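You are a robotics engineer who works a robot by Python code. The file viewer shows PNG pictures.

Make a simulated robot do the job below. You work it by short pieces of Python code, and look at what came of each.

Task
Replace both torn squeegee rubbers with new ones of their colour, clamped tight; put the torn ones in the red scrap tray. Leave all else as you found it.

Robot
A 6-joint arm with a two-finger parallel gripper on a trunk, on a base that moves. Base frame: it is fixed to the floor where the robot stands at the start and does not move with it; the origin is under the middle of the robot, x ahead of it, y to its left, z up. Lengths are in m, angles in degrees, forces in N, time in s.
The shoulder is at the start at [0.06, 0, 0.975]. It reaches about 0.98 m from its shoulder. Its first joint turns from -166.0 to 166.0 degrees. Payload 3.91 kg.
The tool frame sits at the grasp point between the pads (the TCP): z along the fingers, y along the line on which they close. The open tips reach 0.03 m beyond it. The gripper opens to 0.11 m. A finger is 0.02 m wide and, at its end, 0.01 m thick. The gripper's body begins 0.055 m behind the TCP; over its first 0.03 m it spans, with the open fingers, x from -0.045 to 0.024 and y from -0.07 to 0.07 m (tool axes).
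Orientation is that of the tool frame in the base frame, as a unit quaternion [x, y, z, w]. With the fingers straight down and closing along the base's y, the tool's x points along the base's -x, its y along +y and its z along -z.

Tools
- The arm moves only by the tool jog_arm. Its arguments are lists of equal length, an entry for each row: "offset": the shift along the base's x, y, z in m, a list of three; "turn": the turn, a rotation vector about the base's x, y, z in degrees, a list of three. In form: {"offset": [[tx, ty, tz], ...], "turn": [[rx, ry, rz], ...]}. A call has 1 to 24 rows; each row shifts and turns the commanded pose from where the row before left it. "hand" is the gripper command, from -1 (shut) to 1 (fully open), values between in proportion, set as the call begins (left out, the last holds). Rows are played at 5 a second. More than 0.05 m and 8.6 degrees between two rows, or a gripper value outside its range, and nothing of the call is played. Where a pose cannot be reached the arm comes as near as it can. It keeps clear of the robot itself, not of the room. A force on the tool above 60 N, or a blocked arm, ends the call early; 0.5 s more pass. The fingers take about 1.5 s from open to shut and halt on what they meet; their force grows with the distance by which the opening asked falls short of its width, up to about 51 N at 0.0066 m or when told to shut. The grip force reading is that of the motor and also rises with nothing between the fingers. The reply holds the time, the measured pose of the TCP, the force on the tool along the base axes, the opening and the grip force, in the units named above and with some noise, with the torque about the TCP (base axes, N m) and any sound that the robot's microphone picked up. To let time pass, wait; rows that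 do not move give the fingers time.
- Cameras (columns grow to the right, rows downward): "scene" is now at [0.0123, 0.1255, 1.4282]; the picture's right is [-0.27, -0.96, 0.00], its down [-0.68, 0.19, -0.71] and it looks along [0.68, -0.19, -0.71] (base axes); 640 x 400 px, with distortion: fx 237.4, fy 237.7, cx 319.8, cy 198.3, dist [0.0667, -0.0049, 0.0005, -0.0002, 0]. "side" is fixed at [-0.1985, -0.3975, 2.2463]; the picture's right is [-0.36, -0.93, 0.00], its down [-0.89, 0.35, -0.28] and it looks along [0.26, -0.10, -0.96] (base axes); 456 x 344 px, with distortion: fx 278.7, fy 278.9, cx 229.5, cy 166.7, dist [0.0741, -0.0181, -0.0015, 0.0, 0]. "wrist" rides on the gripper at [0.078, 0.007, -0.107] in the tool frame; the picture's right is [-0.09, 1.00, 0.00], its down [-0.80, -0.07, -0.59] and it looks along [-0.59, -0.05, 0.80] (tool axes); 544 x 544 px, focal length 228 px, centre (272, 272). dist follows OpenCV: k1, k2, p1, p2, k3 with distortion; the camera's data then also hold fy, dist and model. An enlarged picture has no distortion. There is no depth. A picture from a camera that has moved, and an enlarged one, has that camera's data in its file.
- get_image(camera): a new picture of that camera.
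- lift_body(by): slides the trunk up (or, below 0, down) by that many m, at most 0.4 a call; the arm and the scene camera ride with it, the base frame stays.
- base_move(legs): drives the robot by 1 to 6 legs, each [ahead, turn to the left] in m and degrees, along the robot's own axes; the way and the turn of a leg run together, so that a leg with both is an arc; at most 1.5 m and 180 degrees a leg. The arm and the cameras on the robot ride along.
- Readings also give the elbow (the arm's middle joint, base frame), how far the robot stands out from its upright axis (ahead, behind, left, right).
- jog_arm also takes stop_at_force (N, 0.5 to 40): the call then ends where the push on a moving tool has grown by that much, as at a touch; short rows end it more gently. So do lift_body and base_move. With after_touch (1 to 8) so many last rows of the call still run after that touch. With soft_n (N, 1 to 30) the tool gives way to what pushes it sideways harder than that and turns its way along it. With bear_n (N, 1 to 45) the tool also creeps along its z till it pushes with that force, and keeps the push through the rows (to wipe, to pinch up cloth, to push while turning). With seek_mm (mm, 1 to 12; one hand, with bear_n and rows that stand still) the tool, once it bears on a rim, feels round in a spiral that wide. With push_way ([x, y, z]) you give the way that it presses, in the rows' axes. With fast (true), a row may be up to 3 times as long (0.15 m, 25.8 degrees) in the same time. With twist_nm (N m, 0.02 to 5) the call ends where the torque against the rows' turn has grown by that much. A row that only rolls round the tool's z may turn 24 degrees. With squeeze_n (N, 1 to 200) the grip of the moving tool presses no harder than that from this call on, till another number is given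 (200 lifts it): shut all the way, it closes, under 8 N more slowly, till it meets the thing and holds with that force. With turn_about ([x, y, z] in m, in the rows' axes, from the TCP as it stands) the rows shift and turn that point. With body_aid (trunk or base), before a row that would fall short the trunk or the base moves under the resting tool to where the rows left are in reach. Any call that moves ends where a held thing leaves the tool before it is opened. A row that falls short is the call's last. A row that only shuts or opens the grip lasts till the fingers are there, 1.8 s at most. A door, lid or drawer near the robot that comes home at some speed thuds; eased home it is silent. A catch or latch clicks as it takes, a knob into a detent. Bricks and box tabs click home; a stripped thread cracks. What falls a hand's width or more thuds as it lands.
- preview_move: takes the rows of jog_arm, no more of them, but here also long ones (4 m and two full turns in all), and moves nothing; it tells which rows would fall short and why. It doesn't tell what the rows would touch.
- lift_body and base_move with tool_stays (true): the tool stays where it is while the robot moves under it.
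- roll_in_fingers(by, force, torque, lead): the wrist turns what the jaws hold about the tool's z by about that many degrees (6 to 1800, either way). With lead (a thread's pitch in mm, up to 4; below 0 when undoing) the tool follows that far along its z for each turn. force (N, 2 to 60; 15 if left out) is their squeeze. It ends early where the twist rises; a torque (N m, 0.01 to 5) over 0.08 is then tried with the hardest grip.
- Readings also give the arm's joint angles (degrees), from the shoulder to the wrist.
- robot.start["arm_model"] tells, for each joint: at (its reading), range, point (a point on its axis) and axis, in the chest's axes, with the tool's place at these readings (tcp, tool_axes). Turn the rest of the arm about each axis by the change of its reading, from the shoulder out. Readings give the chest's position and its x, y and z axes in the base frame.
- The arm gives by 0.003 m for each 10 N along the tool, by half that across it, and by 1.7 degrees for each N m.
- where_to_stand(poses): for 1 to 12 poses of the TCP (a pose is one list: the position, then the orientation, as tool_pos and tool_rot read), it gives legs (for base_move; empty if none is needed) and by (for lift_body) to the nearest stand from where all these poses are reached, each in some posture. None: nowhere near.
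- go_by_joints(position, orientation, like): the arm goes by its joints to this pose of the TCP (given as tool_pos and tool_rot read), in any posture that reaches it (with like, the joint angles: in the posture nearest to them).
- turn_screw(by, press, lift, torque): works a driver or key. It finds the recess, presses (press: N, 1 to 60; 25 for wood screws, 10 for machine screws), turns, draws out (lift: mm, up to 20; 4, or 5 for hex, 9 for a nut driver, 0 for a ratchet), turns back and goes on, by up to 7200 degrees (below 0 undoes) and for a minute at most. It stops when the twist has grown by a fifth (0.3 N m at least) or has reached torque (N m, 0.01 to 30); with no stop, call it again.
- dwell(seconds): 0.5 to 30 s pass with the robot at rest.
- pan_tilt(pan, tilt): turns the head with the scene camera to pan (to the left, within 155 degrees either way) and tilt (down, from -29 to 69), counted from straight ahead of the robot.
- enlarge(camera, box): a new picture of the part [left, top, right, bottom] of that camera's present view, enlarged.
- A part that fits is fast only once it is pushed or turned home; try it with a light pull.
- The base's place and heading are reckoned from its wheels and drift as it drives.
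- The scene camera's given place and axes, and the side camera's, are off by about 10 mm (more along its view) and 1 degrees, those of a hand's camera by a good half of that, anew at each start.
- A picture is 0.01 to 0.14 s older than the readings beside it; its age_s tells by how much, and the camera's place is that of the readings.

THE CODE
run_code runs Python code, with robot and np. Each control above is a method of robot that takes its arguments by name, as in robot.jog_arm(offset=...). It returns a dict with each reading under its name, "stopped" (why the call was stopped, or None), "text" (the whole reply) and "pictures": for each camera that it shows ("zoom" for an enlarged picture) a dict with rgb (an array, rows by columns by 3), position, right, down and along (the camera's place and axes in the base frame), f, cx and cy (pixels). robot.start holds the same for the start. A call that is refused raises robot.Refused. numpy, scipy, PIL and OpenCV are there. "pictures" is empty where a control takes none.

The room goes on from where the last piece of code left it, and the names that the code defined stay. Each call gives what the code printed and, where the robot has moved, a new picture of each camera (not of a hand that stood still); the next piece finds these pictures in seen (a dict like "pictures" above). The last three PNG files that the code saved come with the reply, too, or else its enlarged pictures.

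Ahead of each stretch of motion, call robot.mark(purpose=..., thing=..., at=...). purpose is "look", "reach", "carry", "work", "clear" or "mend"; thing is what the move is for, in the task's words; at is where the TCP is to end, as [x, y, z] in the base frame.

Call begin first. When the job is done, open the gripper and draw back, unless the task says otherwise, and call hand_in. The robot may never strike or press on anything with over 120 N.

Request:
begin()

```text
The code runs in /workdir/runs/start0.
time_s: 0.0
tool_pos: [0.3972, 0.1642, 0.978]
tool_rot: [0.0, 1.0, 0.0, 0.0]
contact_force: [0.8, -0.6, -0.3]
moment: [0.0, 0.0, -0.03]
grip_width: 0.1102
gripper_force: 0.0
joint angles: [-26.0, 2.5, 0.0, 124.1, 0.0, 53.4, 26.0]
elbow: [0.1108, 0.0257, 1.3735]
trunk travel left (down, up): [-0.4, 0.21]
robot x, y, heading: [-0.0022, -0.0001, 0.1]
stands out: [0.454, 0.26, 0.263, 0.263]
chest position: [0.0009, 0.0006, 0.9755]
chest axes: [[1.0, 0.0, -0.0001], [0.0, 1.0, 0.0], [0.0001, 0.0, 1.0]]
head pan, tilt: [-15.5, 45.0]
at 0 s; pictures: scene, wrist, side
```

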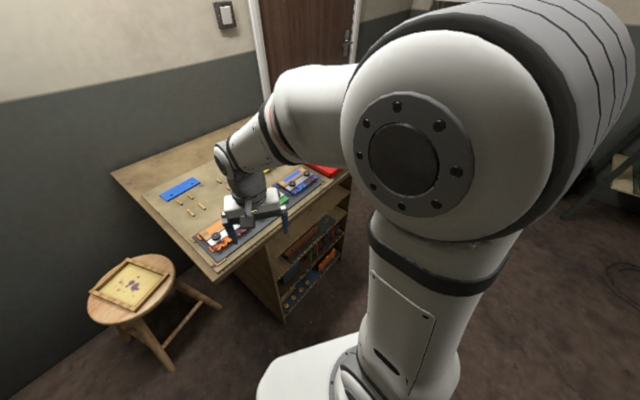

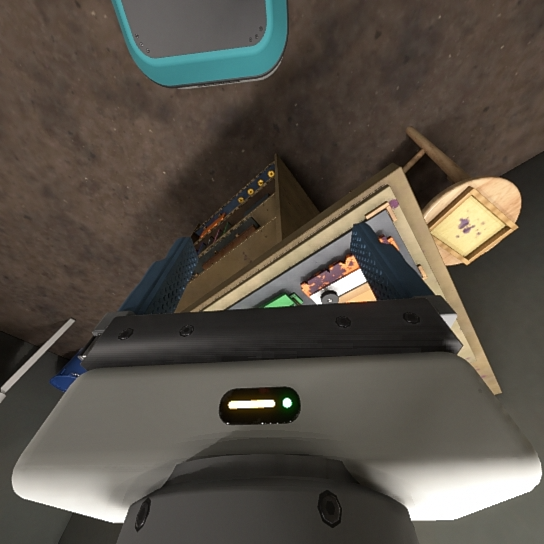

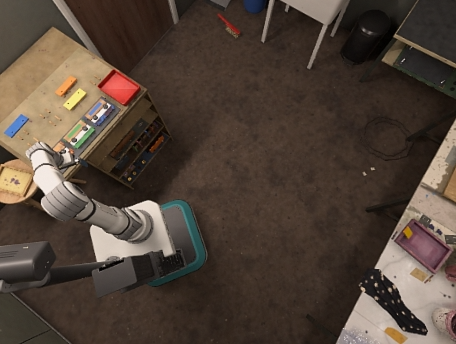

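```python
print(robot.start.keys())
print(robot.start['arm_model'])
for k,v in robot.start['pictures'].items():
    print(k,{a:b for a,b in v.items() if a!='rgb'})
r=robot.enlarge(camera='side',box=[0,60,150,180])
r2=robot.enlarge(camera='scene',box=[140,140,350,290])
r3=robot.enlarge(camera='wrist',box=[240,180,440,330])
print(r['text'])
```

```text
dict_keys(['stopped', 'text', 'time_s', 'tool_pos', 'tool_rot', 'contact_force', 'moment', 'grip_width', 'gripper_force', 'joint angles', 'elbow', 'trunk travel left (down, up)', 'robot x, y, heading', 'stands out', 'chest position', 'chest axes', 'head pan, tilt', 'pictures', 'arm_model'])
{'at': [-26.02, 2.47, 0.0, 124.1, 0.0, 53.42, 26.02], 'range': [[-164.0, 164.0], [-84.0, 118.0], [0.0, 0.0], [2.0, 147.0], [-164.0, 164.0], [-115.0, 115.0], [-172.0, 172.0]], 'point': [[0.06, 0.0, -0.1598], [0.0599, 0.0, 0.0002], [0.0646, 0.0022, 0.12], [0.1094, 0.0241, 0.3982], [0.2151, 0.0757, 0.358], [0.3967, 0.1643, 0.2081], [0.3967, 0.1643, 0.1381]], 'axis': [[0.0001, 0.0, -1.0], [-0.4387, 0.8986, 0.0], [0.0, 0.0, 0.0], [-0.4387, 0.8986, 0.0], [0.7217, 0.3523, -0.5958], [-0.4387, 0.8986, 0.0], [0.0001, 0.0, -1.0]], 'slides': [False, False, False, False, False, False, False], 'tcp': [0.3967, 0.1643, 0.0031], 'tool_axes': [[-1.0, -0.0001, -0.0001], [-0.0001, 1.0, 0.0], [0.0001, 0.0, -1.0]]}
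scene {'position': array([0.0123, 0.1255, 1.4282]), 'right': array([-2.672e-01, -9.637e-01,  1.000e-04]), 'down': array([-0.6814,  0.1889, -0.7071]), 'along': array([ 0.6814, -0.1889, -0.7071]), 'f': 237.4, 'cx': 319.8, 'cy': 198.3, 'fy': 237.7, 'dist': array([ 0.0667, -0.0049,  0.0005, -0.0002,  0.    ]), 'model': 'radial', 'age_s': 0.026}
wrist {'position': array([0.3187, 0.1717, 1.0841]), 'right': array([ 8.720e-02,  9.962e-01, -5.000e-04]), 'down': array([ 0.8003, -0.0697,  0.5955]), 'along': array([ 0.5932, -0.0524, -0.8034]), 'f': 228.3, 'cx': 272.0, 'cy': 272.0, 'age_s': 0.047}
side {'position': array([-0.1985, -0.3975,  2.2463]), 'right': array([-0.3618, -0.9323,  0.    ]), 'down': array([-0.8946,  0.3472, -0.2812]), 'along': array([ 0.2622, -0.1017, -0.9596]), 'f': 278.7, 'cx': 229.5, 'cy': 166.7, 'fy': 278.9, 'dist': array([ 0.0741, -0.0181, -0.0015,  0.    ,  0.    ]), 'model': 'radial', 'age_s': 0.085}
2.94 times; it has an f, cx and cy of its own
at 0 s; pictures: 002_zoom.png, 003_zoom.png, 004_zoom.png
```

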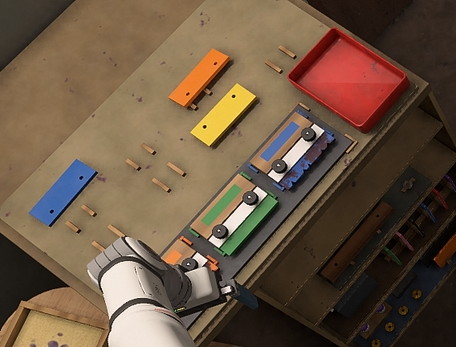

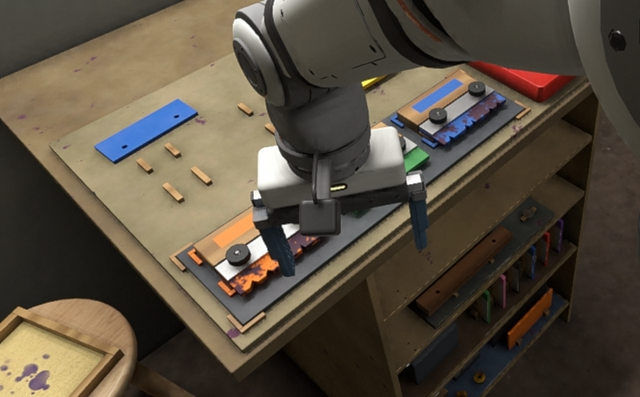

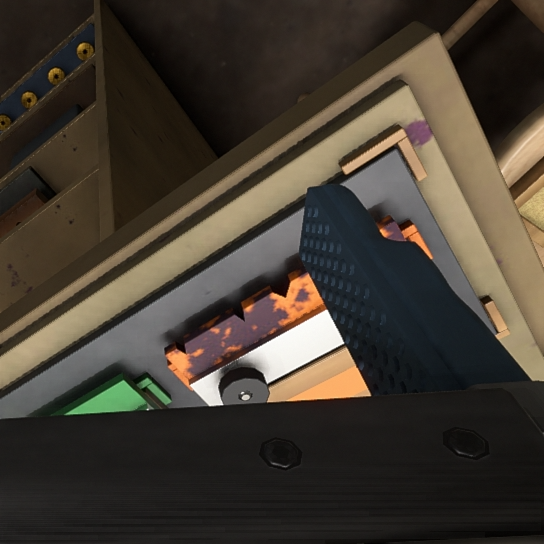

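```python
r=robot.enlarge(camera='side',box=[70,85,125,135])
r2=robot.enlarge(camera='scene',box=[185,205,265,265])
r3=robot.enlarge(camera='scene',box=[265,155,335,205])
```

```text
at 0 s; pictures: 005_zoom.png, 006_zoom.png, 007_zoom.png
```

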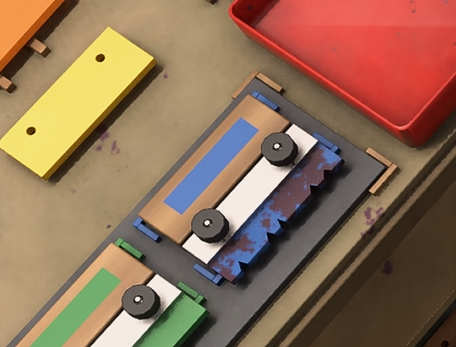

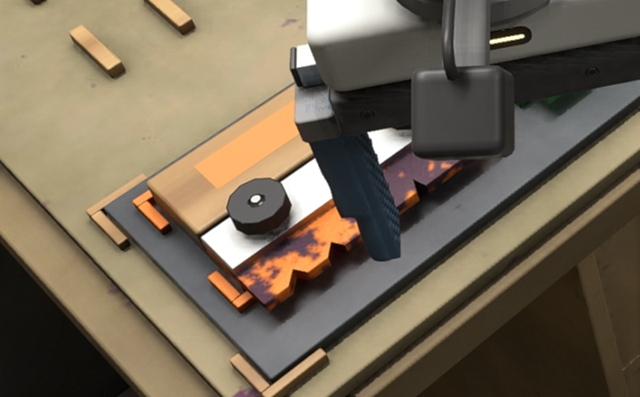

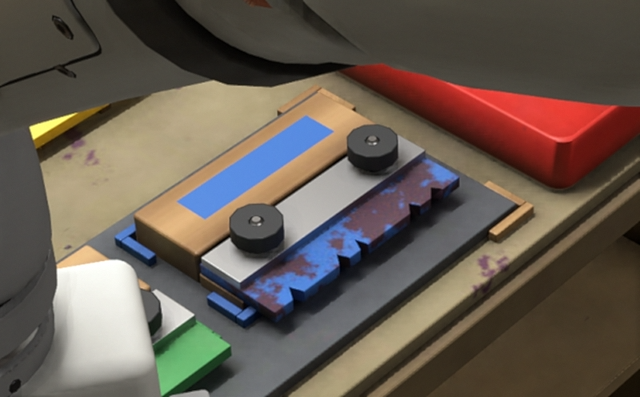

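```python
r=robot.enlarge(camera='side',box=[45,70,100,115])
r2=robot.enlarge(camera='side',box=[0,100,75,160])
r3=robot.enlarge(camera='scene',box=[150,160,240,225])
```

```text
at 0 s; pictures: 008_zoom.png, 009_zoom.png, 010_zoom.png
```

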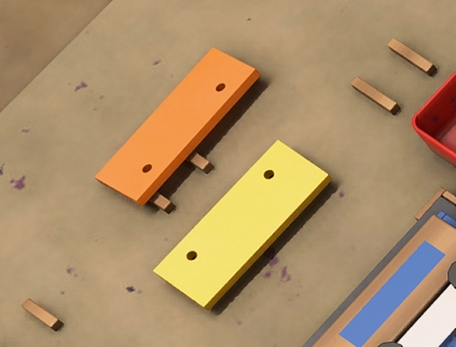

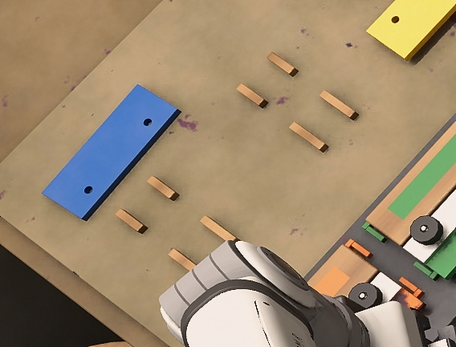

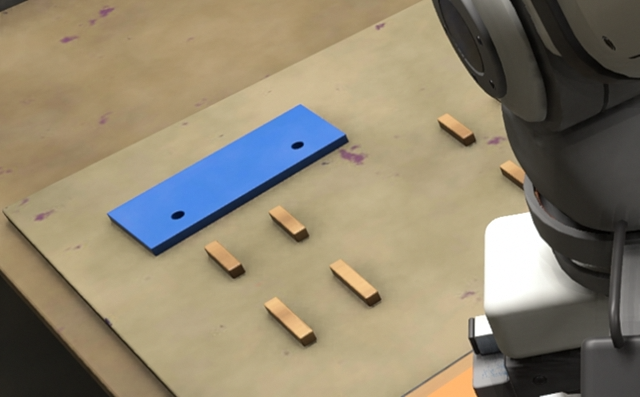

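```python
import cv2
from PIL import Image
from scipy.spatial.transform import Rotation as Rot
def ray(p,u,v):
    if 'dist' in p and p.get('dist') is not None:
        K=np.array([[p['f'],0,p['cx']],[0,p.get('fy',p['f']),p['cy']],[0,0,1]])
        x,y=cv2.undistortPoints(np.array([[[u,v]]],float),K,np.array(p['dist']))[0,0]
    else:
        x=(u-p['cx'])/p['f']; y=(v-p['cy'])/p.get('fy',p['f'])
    d=np.array(p['along'])+x*np.array(p['right'])+y*np.array(p['down'])
    return np.array(p['position']),d/np.linalg.norm(d)
def onz(p,u,v,z):
    o,d=ray(p,u,v); return o+d*(z-o[2])/d[2]
def tri(*obs):
    A=np.zeros((3,3));b=np.zeros(3);R=[]
    for p,u,v in obs:
        o,d=ray(p,u,v);M=np.eye(3)-np.outer(d,d);A+=M;b+=M@o;R.append((o,M))
    X=np.linalg.solve(A,b)
    return X,[float(np.linalg.norm(M@(X-o))) for o,M in R]
def proj(p,X):
    X=np.array(X)-p['position'];z=X@p['along']
    x=X@p['right']/z;y=X@p['down']/z
    if p.get('dist') is not None:
        k=p['dist'];r2=x*x+y*y;s=1+k[0]*r2+k[1]*r2*r2
        x,y=x*s+2*k[2]*x*y+k[3]*(r2+2*x*x),y*s+k[2]*(r2+2*y*y)+2*k[3]*x*y
    return np.array([p['cx']+p['f']*x,p['cy']+p.get('fy',p['f'])*y])
def Z(cam,box): return robot.enlarge(camera=cam,box=box)['pictures']['zoom']
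np.set_printoptions(precision=4,suppress=True)
a5=Z('side',[70,85,125,135]);a6=Z('scene',[185,205,265,265]);a7=Z('scene',[265,155,335,205])
a8=Z('side',[45,70,100,115]);a9=Z('side',[0,100,75,160]);a10=Z('scene',[150,160,240,225])
print({k:v for k,v in a5.items() if k!='rgb'})
print('blue nut R',tri((a5,277,147),(a7,372,139)))
print('blue nut L',tri((a5,208,224),(a7,256,219)))
print('new blue hole1',tri((a9,88,189),(a10,178,215)))
print('new blue hole2',tri((a9,147,122),(a10,297,145)))
print('new blue corners',tri((a9,42,193),(a10,108,215)),tri((a9,138,84),(a10,300,104)),tri((a9,181,110),(a10,347,135)),tri((a9,83,218),(a10,156,250)))
print('orange nut R',tri((a9,364,295),(Z('wrist',[240,180,440,330]),245,397)))
```

```text
{'position': array([-0.1985, -0.3975,  2.2463]), 'right': array([-0.3618, -0.9323,  0.    ]), 'down': array([-0.8946,  0.3472, -0.2812]), 'along': array([ 0.2622, -0.1017, -0.9596]), 'f': 1957.9, 'cx': 1137.0, 'cy': 563.6, 'age_s': 0.085}
blue nut R (array([ 0.7762, -0.0262,  0.8065]), [0.004021978505024134, 0.004021978505024057])
blue nut L (array([0.7305, 0.0436, 0.8053]), [0.0032762259330056036, 0.003276225933005566])
new blue hole1 (array([0.8328, 0.5046, 0.755 ]), [0.0030285624969062673, 0.0030285624969062707])
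new blue hole2 (array([0.8808, 0.4348, 0.7591]), [0.0020789822935493273, 0.00207898229354927])
new blue corners (array([0.8449, 0.5481, 0.755 ]), [0.0037250744333912345, 0.003725074433391167]) (array([0.9251, 0.4359, 0.76  ]), [0.0025054026995915027, 0.0025054026995914706]) (array([0.8822, 0.4018, 0.759 ]), [0.0026887129044835365, 0.0026887129044835642]) (array([0.8056, 0.5155, 0.7521]), [0.0026720729734197803, 0.0026720729734196853])
orange nut R (array([0.5962, 0.2477, 0.8043]), [0.0022518210545557325, 0.002251821054555769])
at 0 s; pictures: 015_zoom.png, 016_zoom.png, 017_zoom.png
```

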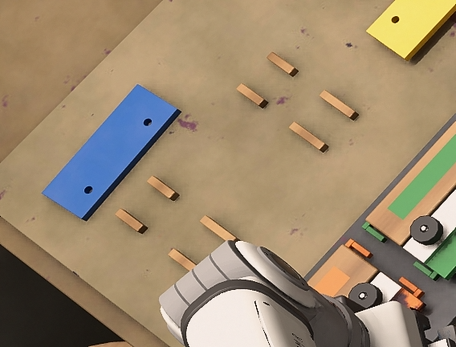

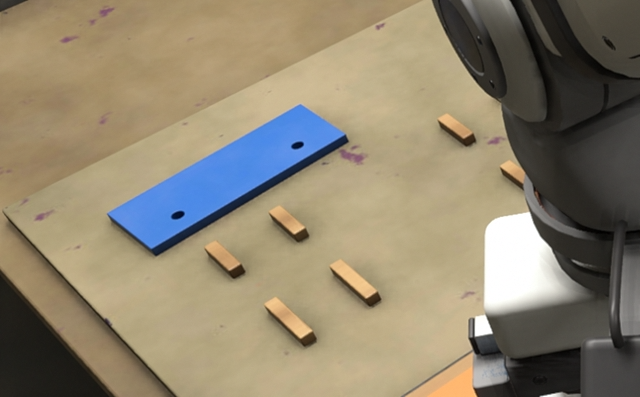

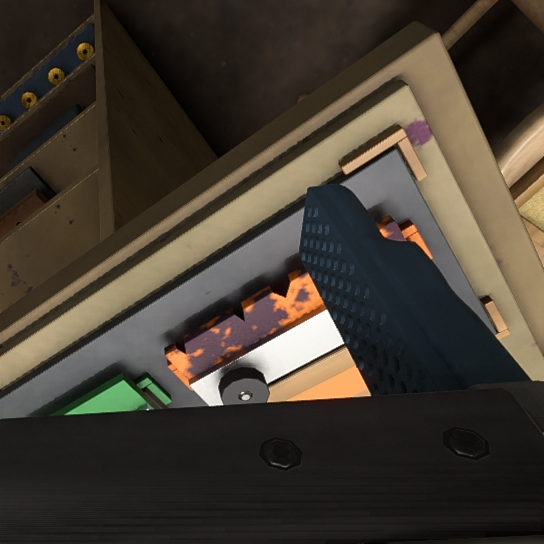

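```python
def projN(p,X):
    X=X-p['position'];z=X@p['along']
    x=X@p['right']/z;y=X@p['down']/z
    if p.get('dist') is not None:
        k=p['dist'];r2=x*x+y*y;s=1+k[0]*r2+k[1]*r2*r2
        x,y=x*s+2*k[2]*x*y+k[3]*(r2+2*x*x),y*s+k[2]*(r2+2*y*y)+2*k[3]*x*y
    return np.stack([p['cx']+p['f']*x,p['cy']+p.get('fy',p['f'])*y],-1)
def topview(p,c,ang,z,w,h,res,grid=0.05,name=None):
    # image up = direction ang ; image right = ang-90
    a=np.radians(ang);up=np.array([np.cos(a),np.sin(a),0]);rt=np.array([np.sin(a),-np.cos(a),0])
    W,H=int(w/res),int(h/res)
    uu,vv=np.meshgrid(np.arange(W),np.arange(H))
    X=np.array([c[0],c[1],z])+(uu[...,None]-W/2)*res*rt-(vv[...,None]-H/2)*res*up
    m=projN(p,X).astype(np.float32)
    im=cv2.remap(np.ascontiguousarray(p['rgb']),m[...,0],m[...,1],cv2.INTER_CUBIC)
    if grid:
        for g in np.arange(-20,21)*grid:
            x=int(round(W/2+g/res));y=int(round(H/2-g/res))
            if 0<=x<W: 
                cv2.line(im,(x,0),(x,8),(255,255,0),1);cv2.putText(im,'%.0f'%(g*1000),(x+2,20),0,0.35,(255,255,0),1)
            if 0<=y<H:
                cv2.line(im,(0,y),(8,y),(255,255,0),1);cv2.putText(im,'%.0f'%(g*1000),(10,y+4),0,0.35,(255,255,0),1)
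    if name: Image.fromarray(im).save(name)
    return im
s=Z('side',[0,50,160,190])
topview(s,(0.8,0.2),33,0.755,1.0,0.7,0.001,name='top1.png')
topview(robot.start['pictures']['side'],(0.4,0.0),0,0.0,2.4,2.0,0.003,grid=0.2,name='top0.png');
s2=Z('side',[60,100,230,300])
Image.fromarray(s2['rgb']).save('s2.png')
```

```text
at 0 s; pictures: top1.png, top0.png, s2.png
```

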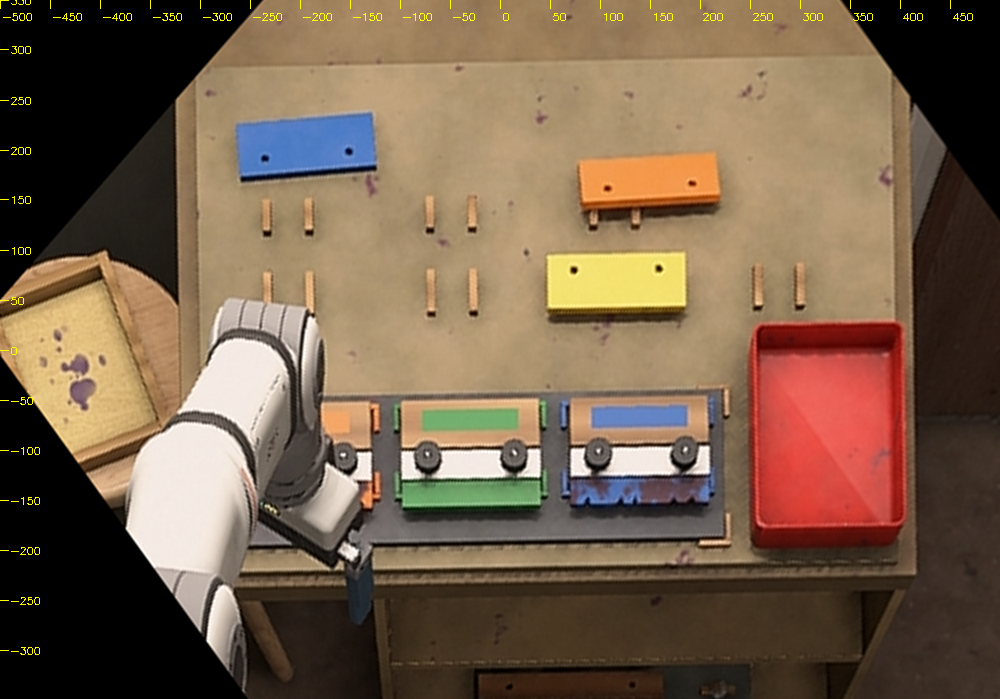

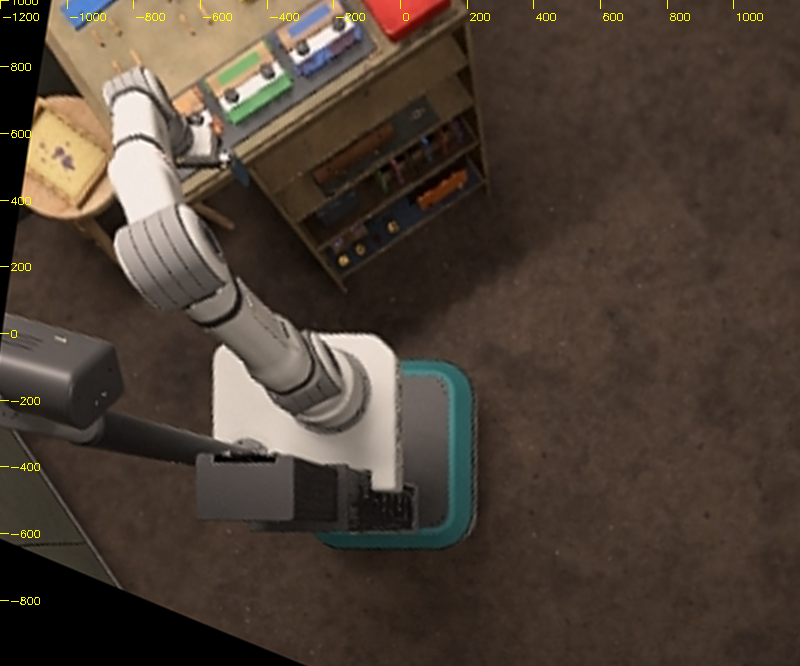

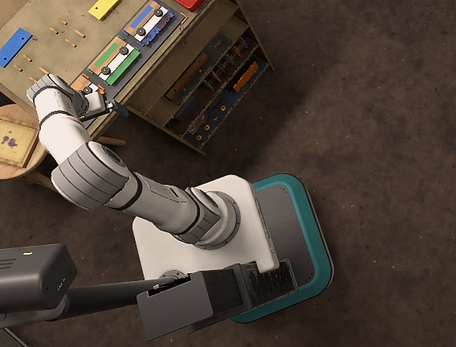

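```python
sc=robot.start['pictures']['scene'];sd=robot.start['pictures']['side'];wr=robot.start['pictures']['wrist']
ang=np.radians(33);Vv=np.array([np.cos(ang),np.sin(ang),0]);Uv=np.array([np.sin(ang),-np.cos(ang),0]);C0=np.array([0.8,0.2,0])
def B(u,v,z): return C0+u*Uv+v*Vv+np.array([0,0,z])
def toB(X): X=np.array(X)-C0; return np.array([X@Uv,X@Vv,X[2]])
print('cab corner scene',toB(onz(sc,285,323,0)),'wrist',toB(onz(wr,277,152,0)))
print('table corner',tri((sc,214,283),(wr,402,166)),toB(tri((sc,214,283),(wr,402,166))[0]))
def Rdown(yaw):
    # yaw: direction (deg) of tool -x (camera looks that way)
    return Rot.from_euler('z',yaw,degrees=True)*Rot.from_quat([0,1,0,0])
poses=[list(B(u,v,z))+list(Rdown(y).as_quat()) for u,v,z,y in [(-0.195,0.2,0.78,123),(-0.195,0.2,0.86,123),(0.15,0.17,0.78,123),(0.15,0.17,0.86,123),(0.33,-0.08,0.85,123),(-0.25,-0.11,0.8,33),(0.19,-0.11,0.8,33)]]
print(robot.where_to_stand(poses=poses))
```

```text
cab corner scene [-0.1508 -0.2543  0.    ] wrist [-0.1511 -0.2738 -0.    ]
table corner (array([0.3971, 0.3297, 0.7728]), [0.00031932182212035857, 0.0003193218221205349]) [-0.3283 -0.2673  0.7728]
{'stopped': None, 'text': 'legs: [[0.0, -14.0], [0.3092, 0.0], [0.0, 44.0]]\nby: 0.0', 'legs': [[0.0, -14.0], [0.3092, 0.0], [0.0, 44.0]], 'by': 0.0, 'pictures': {}}
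at 0 s; pictures: scene, wrist, side
```

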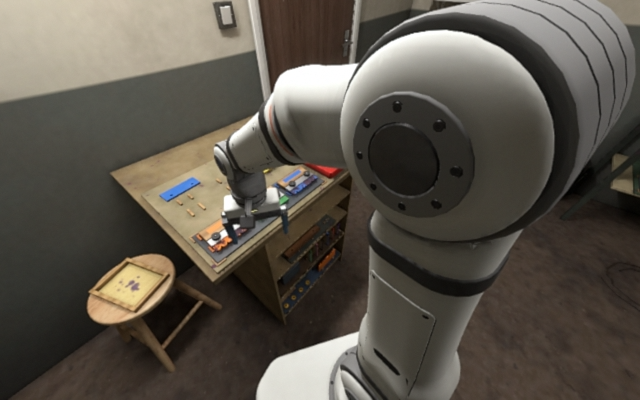

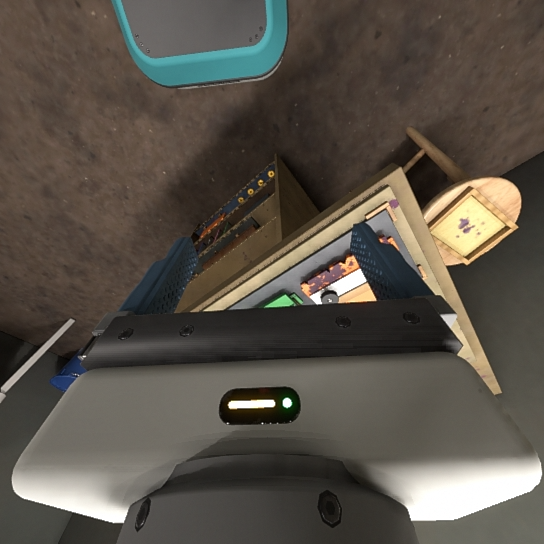

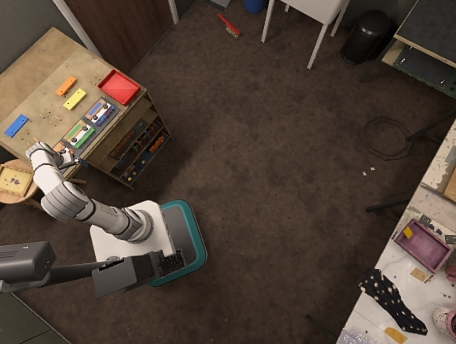

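```python
def arcs(a,du,dv,h0=33):
    h1=np.radians(h0+a/2);h2=np.radians((h0+a)/2)
    c=np.linalg.solve([[np.sin(h1),np.sin(h2)],[np.cos(h1),np.cos(h2)]],[du,dv])
    t1=np.radians(a);t2=np.radians(h0+a)
    return [[float(c[0]*t1/2/np.sin(t1/2)),-a],[float(c[1]*t2/2/np.sin(t2/2)),h0+a]]
p0=toB([0,0,0]);print(p0)
legs=arcs(42,-0.07-p0[0],-0.58-p0[1]);print(legs)
robot.mark(purpose='reach',thing='orange squeegee',at=list(B(-0.234,-0.183,0.978)))
r=robot.base_move(legs=legs);print(r['text'])
```

```text
[-0.268  -0.7799  0.    ]
[[0.12746229778136658, -42], [0.1715784901097881, 75]]
time_s: 5.7
tool_pos: [0.5294, 0.2886, 0.9773]
tool_rot: [-0.282, 0.96, 0.0, 0.001]
contact_force: [-0.3, -0.6, -0.1]
moment: [-0.03, 0.01, 0.05]
grip_width: 0.1102
gripper_force: 0.1
joint angles: [-26.1, 2.5, 0.0, 124.2, -0.1, 53.3, 26.2]
elbow: [0.3617, 0.0142, 1.3714]
trunk travel left (down, up): [-0.4, 0.21]
robot x, y, heading: [0.282, -0.0707, 32.7]
stands out: [0.454, 0.26, 0.263, 0.263]
chest position: [0.2845, -0.0644, 0.9747]
chest axes: [[0.8413, 0.5406, -0.0004], [-0.5406, 0.8413, -0.0002], [0.0002, 0.0004, 1.0]]
head pan, tilt: [-15.5, 45.0]
at 6 s; pictures: scene, wrist, side
```

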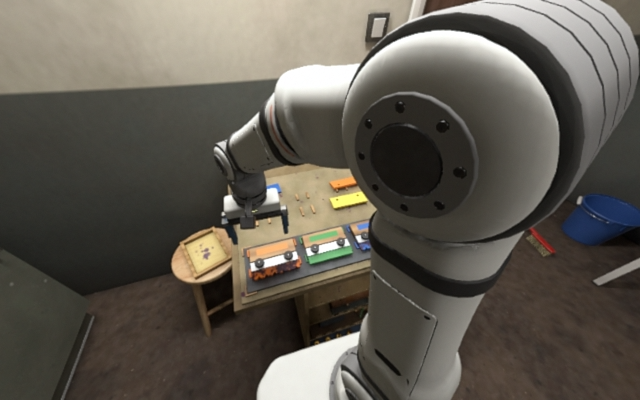

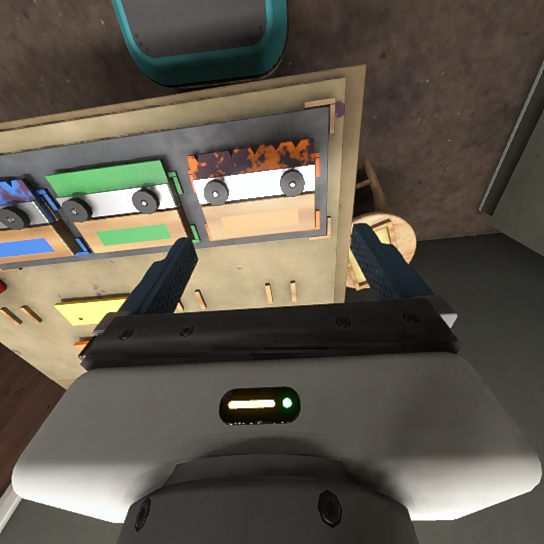

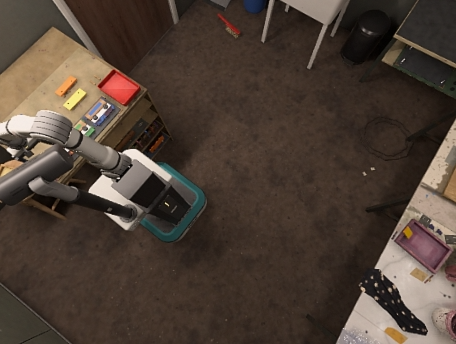

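```python
print(toB(r['tool_pos']),toB(r['chest position']))
w1=Z('wrist',[180,105,340,265])
s1=Z('scene',[235,230,315,290])
s2=Z('scene',[300,170,380,220])
W1=seen['wrist'];S1=seen['scene']
```

```text
[-0.2217 -0.1787  0.9773] [-0.059  -0.5763  0.9747]
at 6 s; pictures: 024_zoom.png, 025_zoom.png, 026_zoom.png
```

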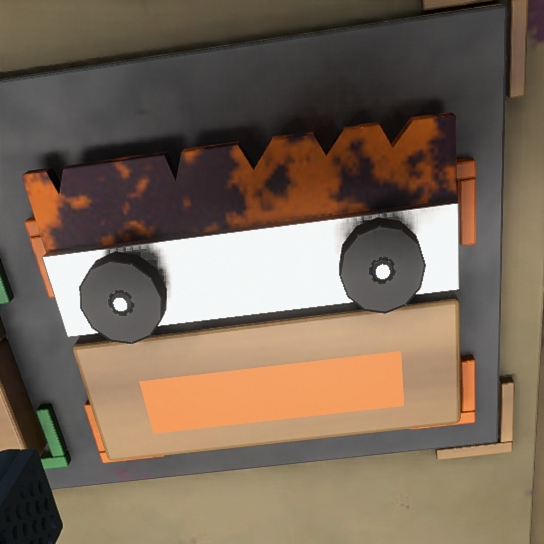

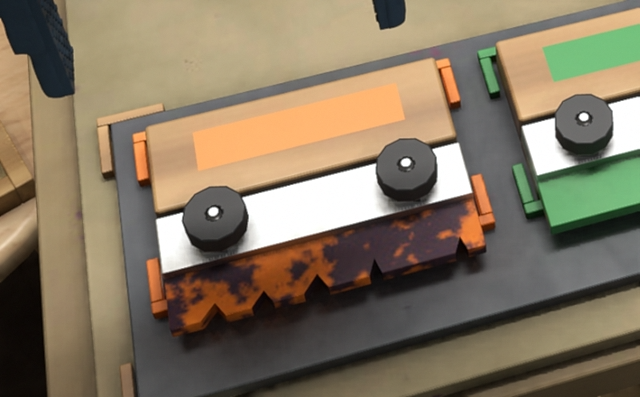

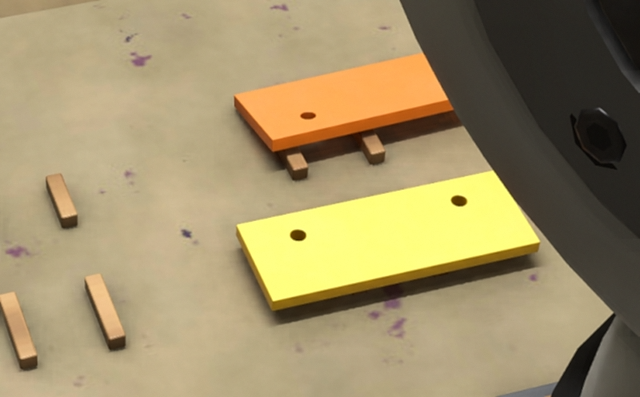

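```python
w2=Z('wrist',[10,170,100,260])
w3=Z('wrist',[130,150,220,240])
s3=Z('scene',[335,215,385,260])
```

```text
at 6 s; pictures: 027_zoom.png, 028_zoom.png, 029_zoom.png
```

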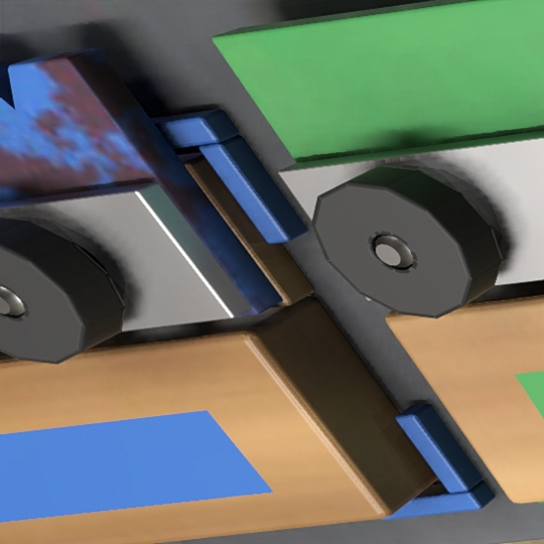

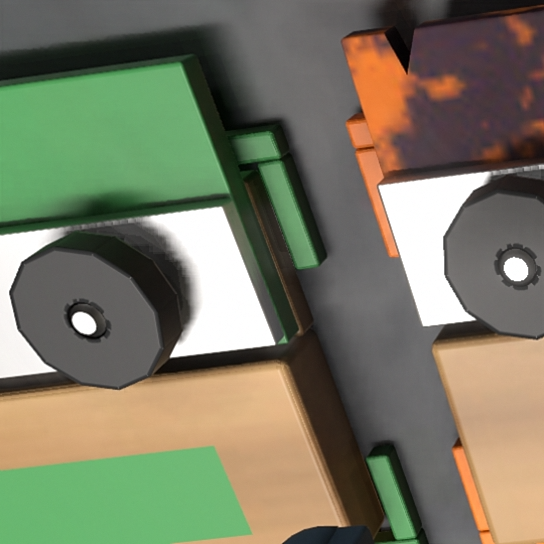

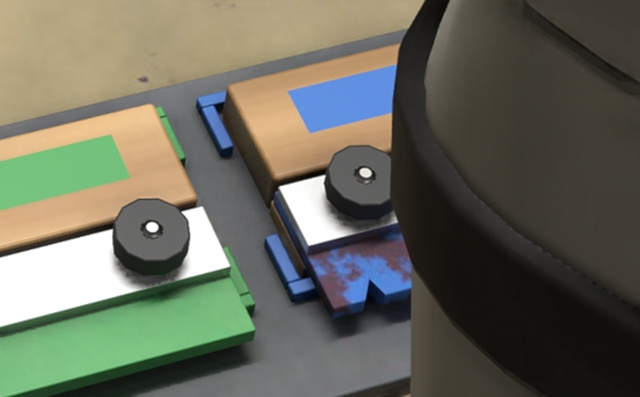

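```python
def show(p,name,gamma=1.0,scale=1,crop=None,ticks=50):
    im=p['rgb'].astype(np.float32)/255
    im=(np.clip(im,0,1)**gamma*255).astype(np.uint8)
    x0=y0=0
    if crop: x0,y0,x1,y1=crop; im=im[y0:y1,x0:x1]
    im=cv2.resize(im,None,fx=scale,fy=scale,interpolation=cv2.INTER_CUBIC)
    im=np.ascontiguousarray(im)
    if ticks:
        for x in range(-(-x0//ticks)*ticks,x0+int(im.shape[1]/scale),ticks):
            X=int((x-x0+0.5)*scale);cv2.line(im,(X,0),(X,8),(255,255,0),1);cv2.putText(im,str(x),(X+2,20),0,0.4,(255,255,0),1)
        for y in range(-(-y0//ticks)*ticks,y0+int(im.shape[0]/scale),ticks):
            Y=int((y-y0+0.5)*scale);cv2.line(im,(0,Y),(8,Y),(255,255,0),1);cv2.putText(im,str(y),(10,Y+4),0,0.4,(255,255,0),1)
    Image.fromarray(im).save(name)
show(w2,'a.png',0.55,4,(120,140,370,390),25)
show(w3,'b.png',0.55,4,(170,150,420,400),25)
show(s3,'c.png',0.55,4,(190,120,440,330),25)
```

```text
at 6 s; pictures: a.png, b.png, c.png
```

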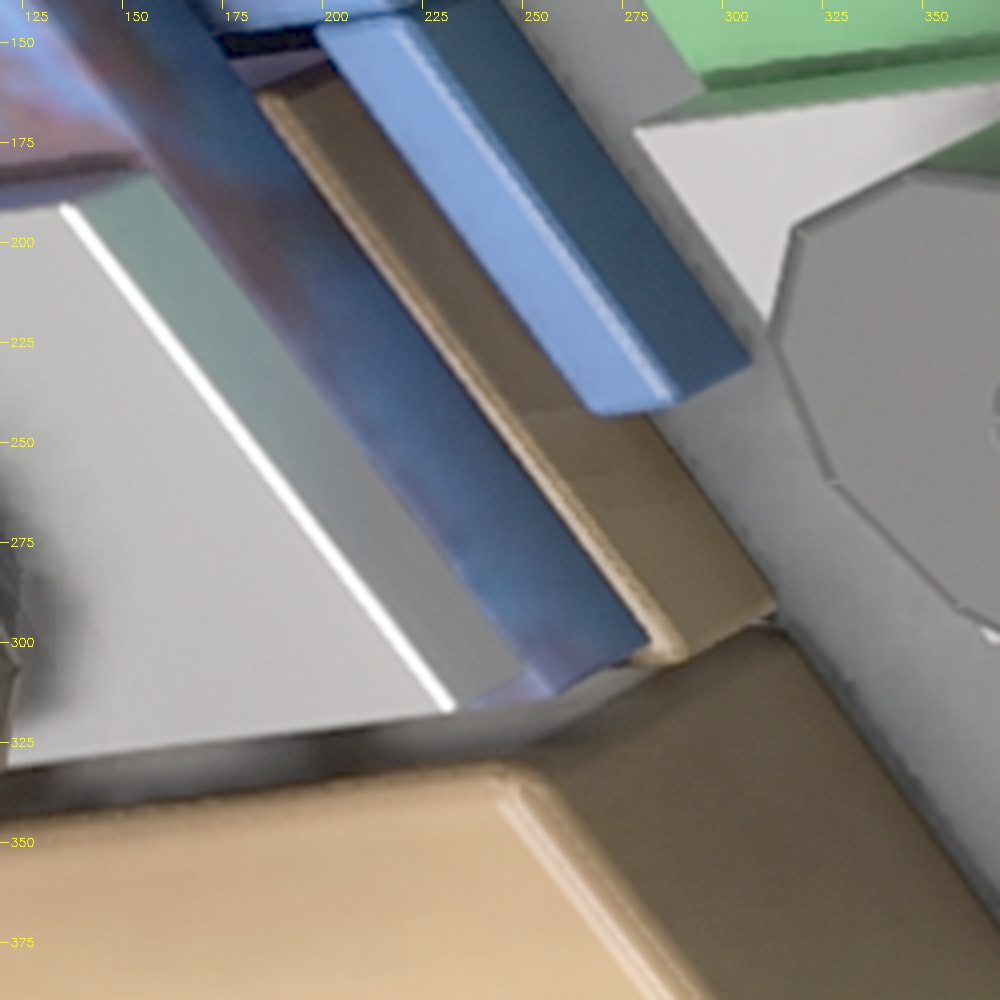

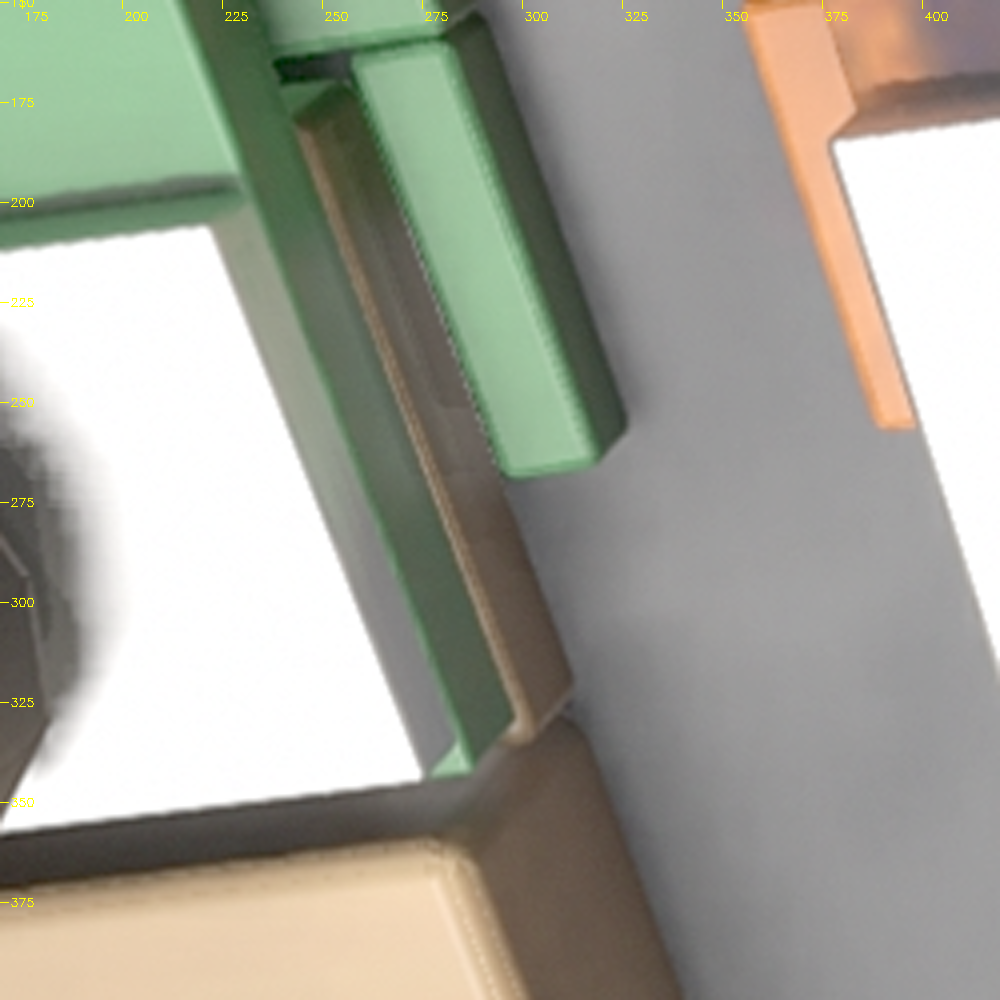

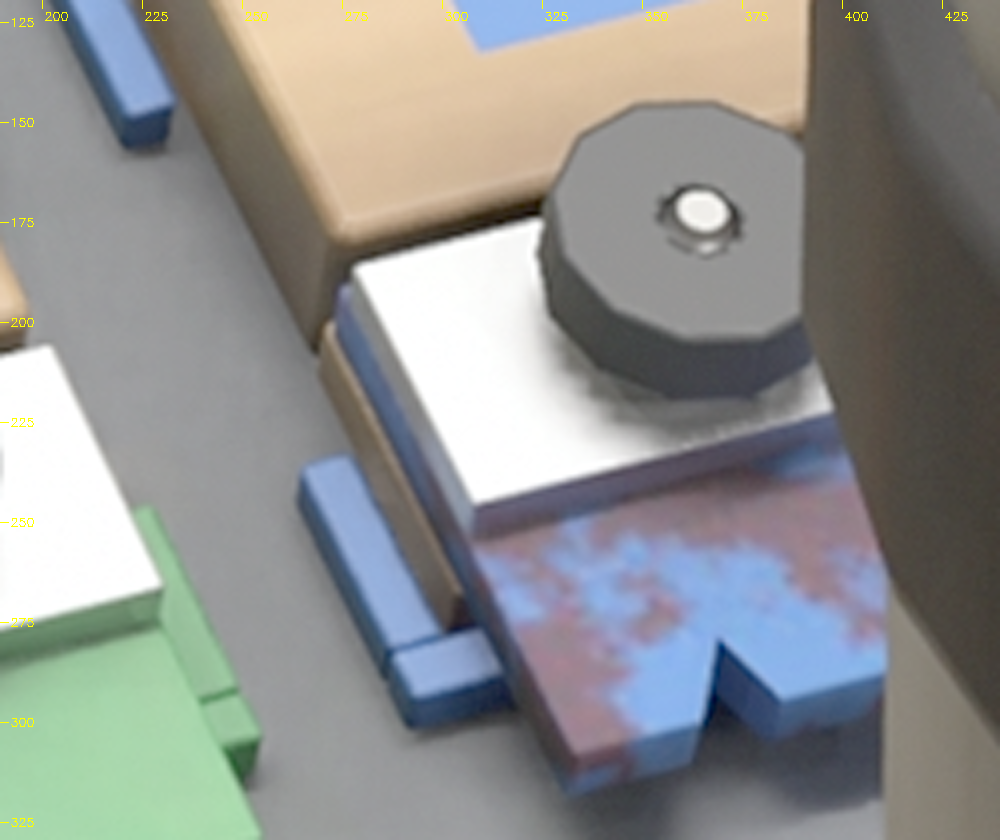

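```python
def T(*o):
    X,e=tri(*o);return toB(X),np.round(e[0]*1000,1)
print('bar front top',T((w2,136,191),(s3,308,245)))
print('bar back top',T((w2,232,317),(s3,278,186)))
print('handle front top',T((w2,246,334),(s3,275,179)))
print('orange nutL',T((w1,383,271),(s1,213,212)))
print('orange nutR',T((w1,120,304),(s1,405,162)))
print('orange bar corners',T((w1,459,204),(s1,164,275)),T((w1,459,290),(s1,155,218)),T((w1,44,256),(s1,473,193)),T((w1,67,337),(s1,459,143)))
print('orange label',T((w1,402,351),(s1,197,170)),T((w1,404,405),(s1,193,133)),T((w1,140,381),(s1,405,120)),T((w1,153,433),(s1,397,84)))
print('orange rubber',T((w1,456,114),(s1,171,331)),T((w1,23,173),(s1,486,249)))
def onU(p,u,v,U):
    o,d=ray(p,u,v);t=(U-(o-C0)@Uv)/(d@Uv);return toB(o+t*d)
U0=T((w2,136,191),(s3,308,245))[0][0]
for n,uv in dict(barFT=(136,191),barFB=(158,183),barBT=(232,317),barBB=(251,306),rubBT=(258,313),rubBB=(282,300),ledgeBT=(288,305),ledgeBB=(313,291),ledgeFT=(185,163),hT=(246,334),hB=(314,297),hBT=(385,518)).items():
    print(n,onU(w2,*uv,U0))
```

```text
bar front top (array([ 0.0413, -0.1966,  0.8324]), np.float64(4.8))
bar back top (array([ 0.04  , -0.1717,  0.8332]), np.float64(4.6))
handle front top (array([ 0.0405, -0.1679,  0.8324]), np.float64(4.7))
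orange nutL (array([-0.2491, -0.1847,  0.8327]), np.float64(3.4))
orange nutR (array([-0.1678, -0.1884,  0.846 ]), np.float64(4.3))
orange bar corners (array([-0.2748, -0.1973,  0.8132]), np.float64(2.6)) (array([-0.2757, -0.17  ,  0.8145]), np.float64(3.1)) (array([-0.1425, -0.2001,  0.8286]), np.float64(4.1)) (array([-0.1434, -0.1754,  0.8312]), np.float64(4.4))
orange label (array([-0.2558, -0.1515,  0.8162]), np.float64(3.4)) (array([-0.2564, -0.1285,  0.8116]), np.float64(3.3)) (array([-0.164 , -0.1579,  0.8315]), np.float64(4.2)) (array([-0.1645, -0.1391,  0.8332]), np.float64(4.2))
orange rubber (array([-0.2738, -0.2228,  0.8125]), np.float64(2.9)) (array([-0.1416, -0.2231,  0.8215]), np.float64(4.8))
barFT [ 0.0413 -0.1935  0.8368]
barFB [ 0.0413 -0.1933  0.832 ]
barBT [ 0.0413 -0.1683  0.836 ]
barBB [ 0.0413 -0.1684  0.8311]
rubBT [ 0.0413 -0.1668  0.8308]
rubBB [ 0.0413 -0.1668  0.8245]
ledgeBT [ 0.0413 -0.1655  0.824 ]
ledgeBB [ 0.0413 -0.1655  0.8172]
ledgeFT [ 0.0413 -0.1946  0.8248]
hT [ 0.0413 -0.1646  0.8357]
hB [ 0.0413 -0.1645  0.8178]
hBT [ 0.0413 -0.1211  0.8346]
at 6 s; pictures: none, as the robot has not moved
```

```python
f1=Z('scene',[215,205,305,255])
f2=Z('wrist',[340,210,440,310])
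f3=Z('wrist',[115,225,215,325])
show(f1,'a.png',0.5,2);show(f2,'b.png',0.5,1.5);show(f3,'c.png',0.5,1.5)
```

```text
at 6 s; pictures: a.png, b.png, c.png
```

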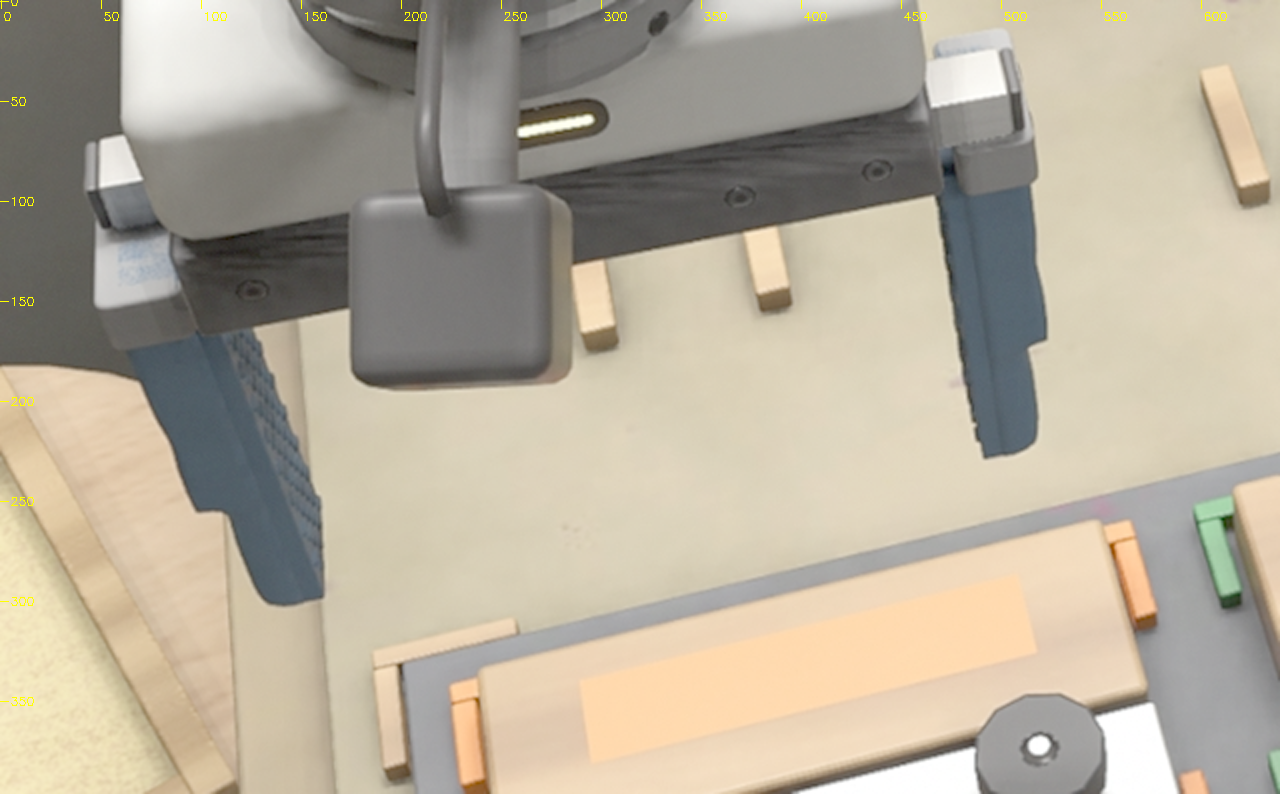

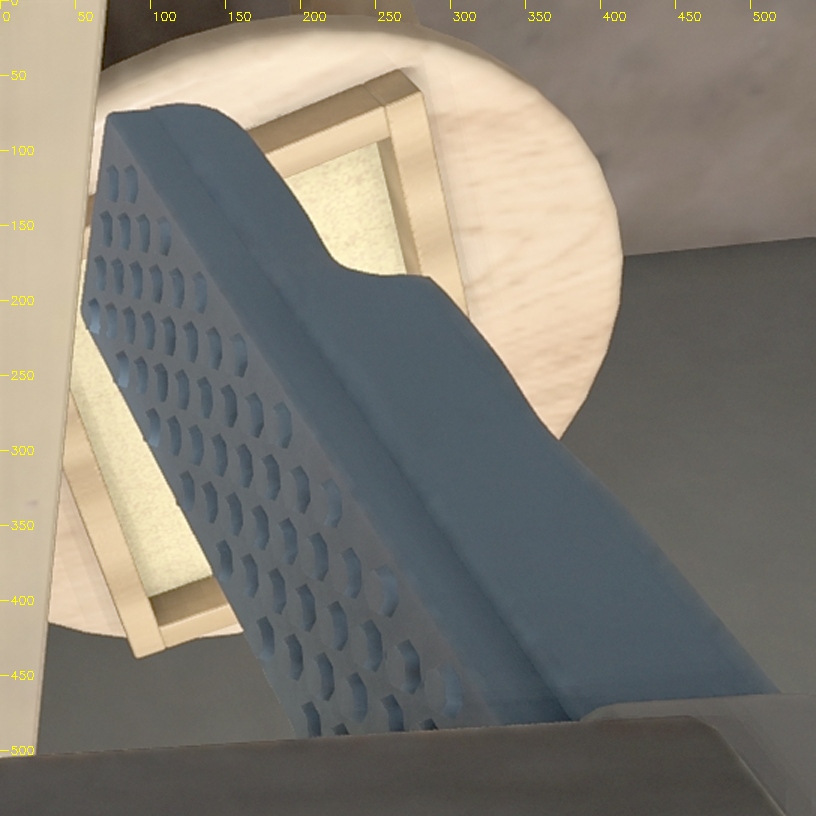

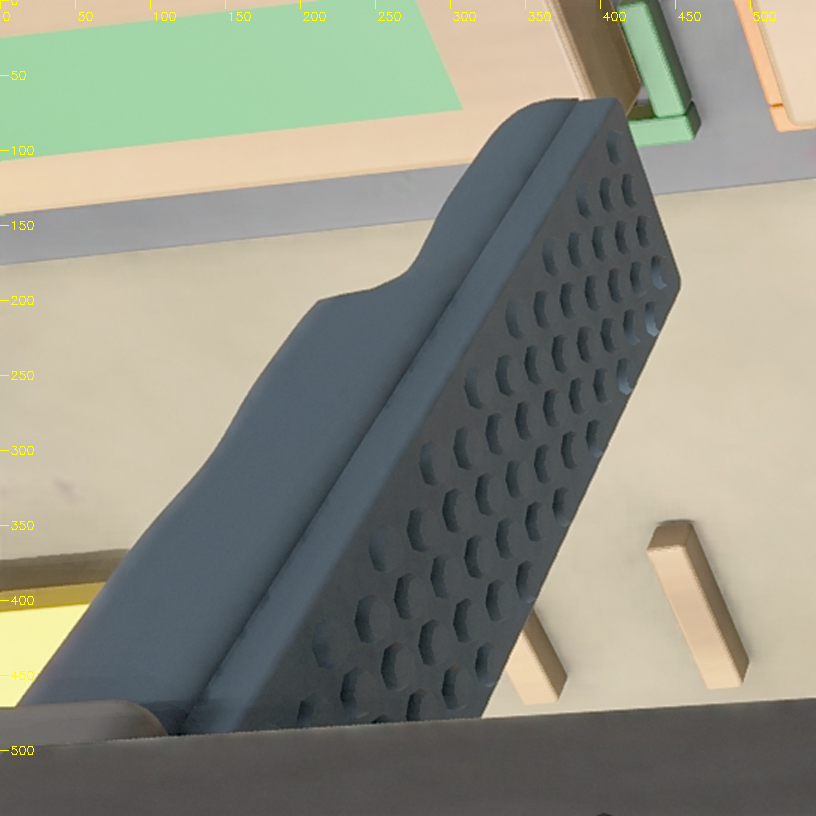

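```python
LAST=r
def pose(r=None):
    r=r or LAST
    return np.array(r['tool_pos']),Rot.from_quat(r['tool_rot'])
def hand_of(w): return float(np.clip(w/0.11*2-1,-1,1))
def rows_to(wps,start=None,step=0.04,dstep=8.0,ease=True,minrows=1):
    p,R=start or pose()
    P=[p];Q=[R]
    for a,b in wps: P.append(np.array(a,float));Q.append(b if b is not None else Q[-1])
    L=[max(np.linalg.norm(P[i+1]-P[i])/step,np.degrees((Q[i+1]*Q[i].inv()).magnitude())/dstep,1e-6) for i in range(len(P)-1)]
    cum=np.r_[0,np.cumsum(L)];tot=cum[-1]
    n=max(int(np.ceil(tot+(1.0 if ease and tot>1.5 else 0))),minrows)
    w=np.ones(n)
    if ease and n>2: w[0]=w[-1]=0.5
    s=np.r_[0,np.cumsum(w)]/w.sum()*tot
    def at(t):
        i=min(np.searchsorted(cum,t,side='right')-1,len(L)-1);f=(t-cum[i])/L[i]
        return P[i]+(P[i+1]-P[i])*f,Rot.from_rotvec((Q[i+1]*Q[i].inv()).as_rotvec()*f)*Q[i]
    S=[at(t) for t in s]
    off=[(S[i+1][0]-S[i][0]).tolist() for i in range(n)]
    trn=[np.degrees((S[i+1][1]*S[i][1].inv()).as_rotvec()).tolist() for i in range(n)]
    return off,trn
def brief(r):
    p,R=pose(r);e=(R*Rdown(0).inv())
    zt=R.apply([0,0,1]);xt=R.apply([-1,0,0])
    F=np.array(r['contact_force']);M=np.array(r['moment'])
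    print('t',r['time_s'],'B',toB(p),'yaw %.1f'%np.degrees(np.arctan2(xt[1],xt[0])),'tiltUV %.1f %.1f'%(np.degrees(np.arcsin(zt@Uv)),np.degrees(np.arcsin(zt@Vv))),'F',np.round([F@Uv,F@Vv,F[2]],1),'M',np.round([M@Uv,M@Vv,M[2]],2),'w',r['grip_width'],'gf',r['gripper_force'],'stop',r['stopped'])
    known=('time_s','tool_pos','tool_rot','contact_force','moment','grip_width','gripper_force','joint angles','elbow','trunk travel','robot x','stands out','chest','head pan')
    for l in r['text'].split('\n'):
        if not l.startswith(known): print('   >',l)
def jog(off,trn,**k):
    global LAST
    for i in range(0,len(off),24):
        LAST=robot.jog_arm(offset=off[i:i+24],turn=trn[i:i+24],**k)
        if LAST['stopped']: break
    brief(LAST);return LAST
def go(wps,w=None,step=0.04,dstep=8.0,ease=True,still=0,start=None,minrows=1,**k):
    off,trn=rows_to(wps,start,step,dstep,ease,minrows)
    off+= [[0,0,0]]*still; trn+=[[0,0,0]]*still
    if w is not None: k['hand']=hand_of(w)
    return jog(off,trn,**k)
def ZW(box):
    rr=robot.enlarge(camera='wrist',box=box);p=rr['pictures']['zoom']
    if 'tool_pos' in rr: p['tp']=np.array(rr['tool_pos']);p['tq']=np.array(rr['tool_rot'])
    else: p['tp']=np.array(LAST['tool_pos']);p['tq']=np.array(LAST['tool_rot'])
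    return p
w1['tp']=np.array(r['tool_pos']);w1['tq']=np.array(r['tool_rot'])
for q in (w2,w3,f2,f3): q['tp']=w1['tp'];q['tq']=w1['tq']
rr=robot.enlarge(camera='wrist',box=[180,105,340,265]);print(rr.keys())
robot.mark(purpose='reach',thing='left nut of the orange squeegee',at=list(B(-0.249,-0.185,0.85)))
go([(B(-0.249,-0.185,0.915),Rdown(123))],w=0.055)
print(LAST['joint angles'])
```

```text
dict_keys(['stopped', 'text', '3.40 times; it has an f, cx and cy of its own', 'pictures'])
t 8.6 B [-0.25   -0.1867  0.9144] yaw 122.8 tiltUV 0.3 0.0 F [ 0.  -0.1  0.4] M [ 0.04 -0.01 -0.06] w 0.0553 gf 0.1 stop None
   > joints allow a turn about the tool's z of: [230.0, -110.0]
[-30.4, 9.2, 0.0, 127.5, -0.3, 43.5, -59.5]
at 9 s; pictures: scene, wrist, side, 033_zoom.png
```

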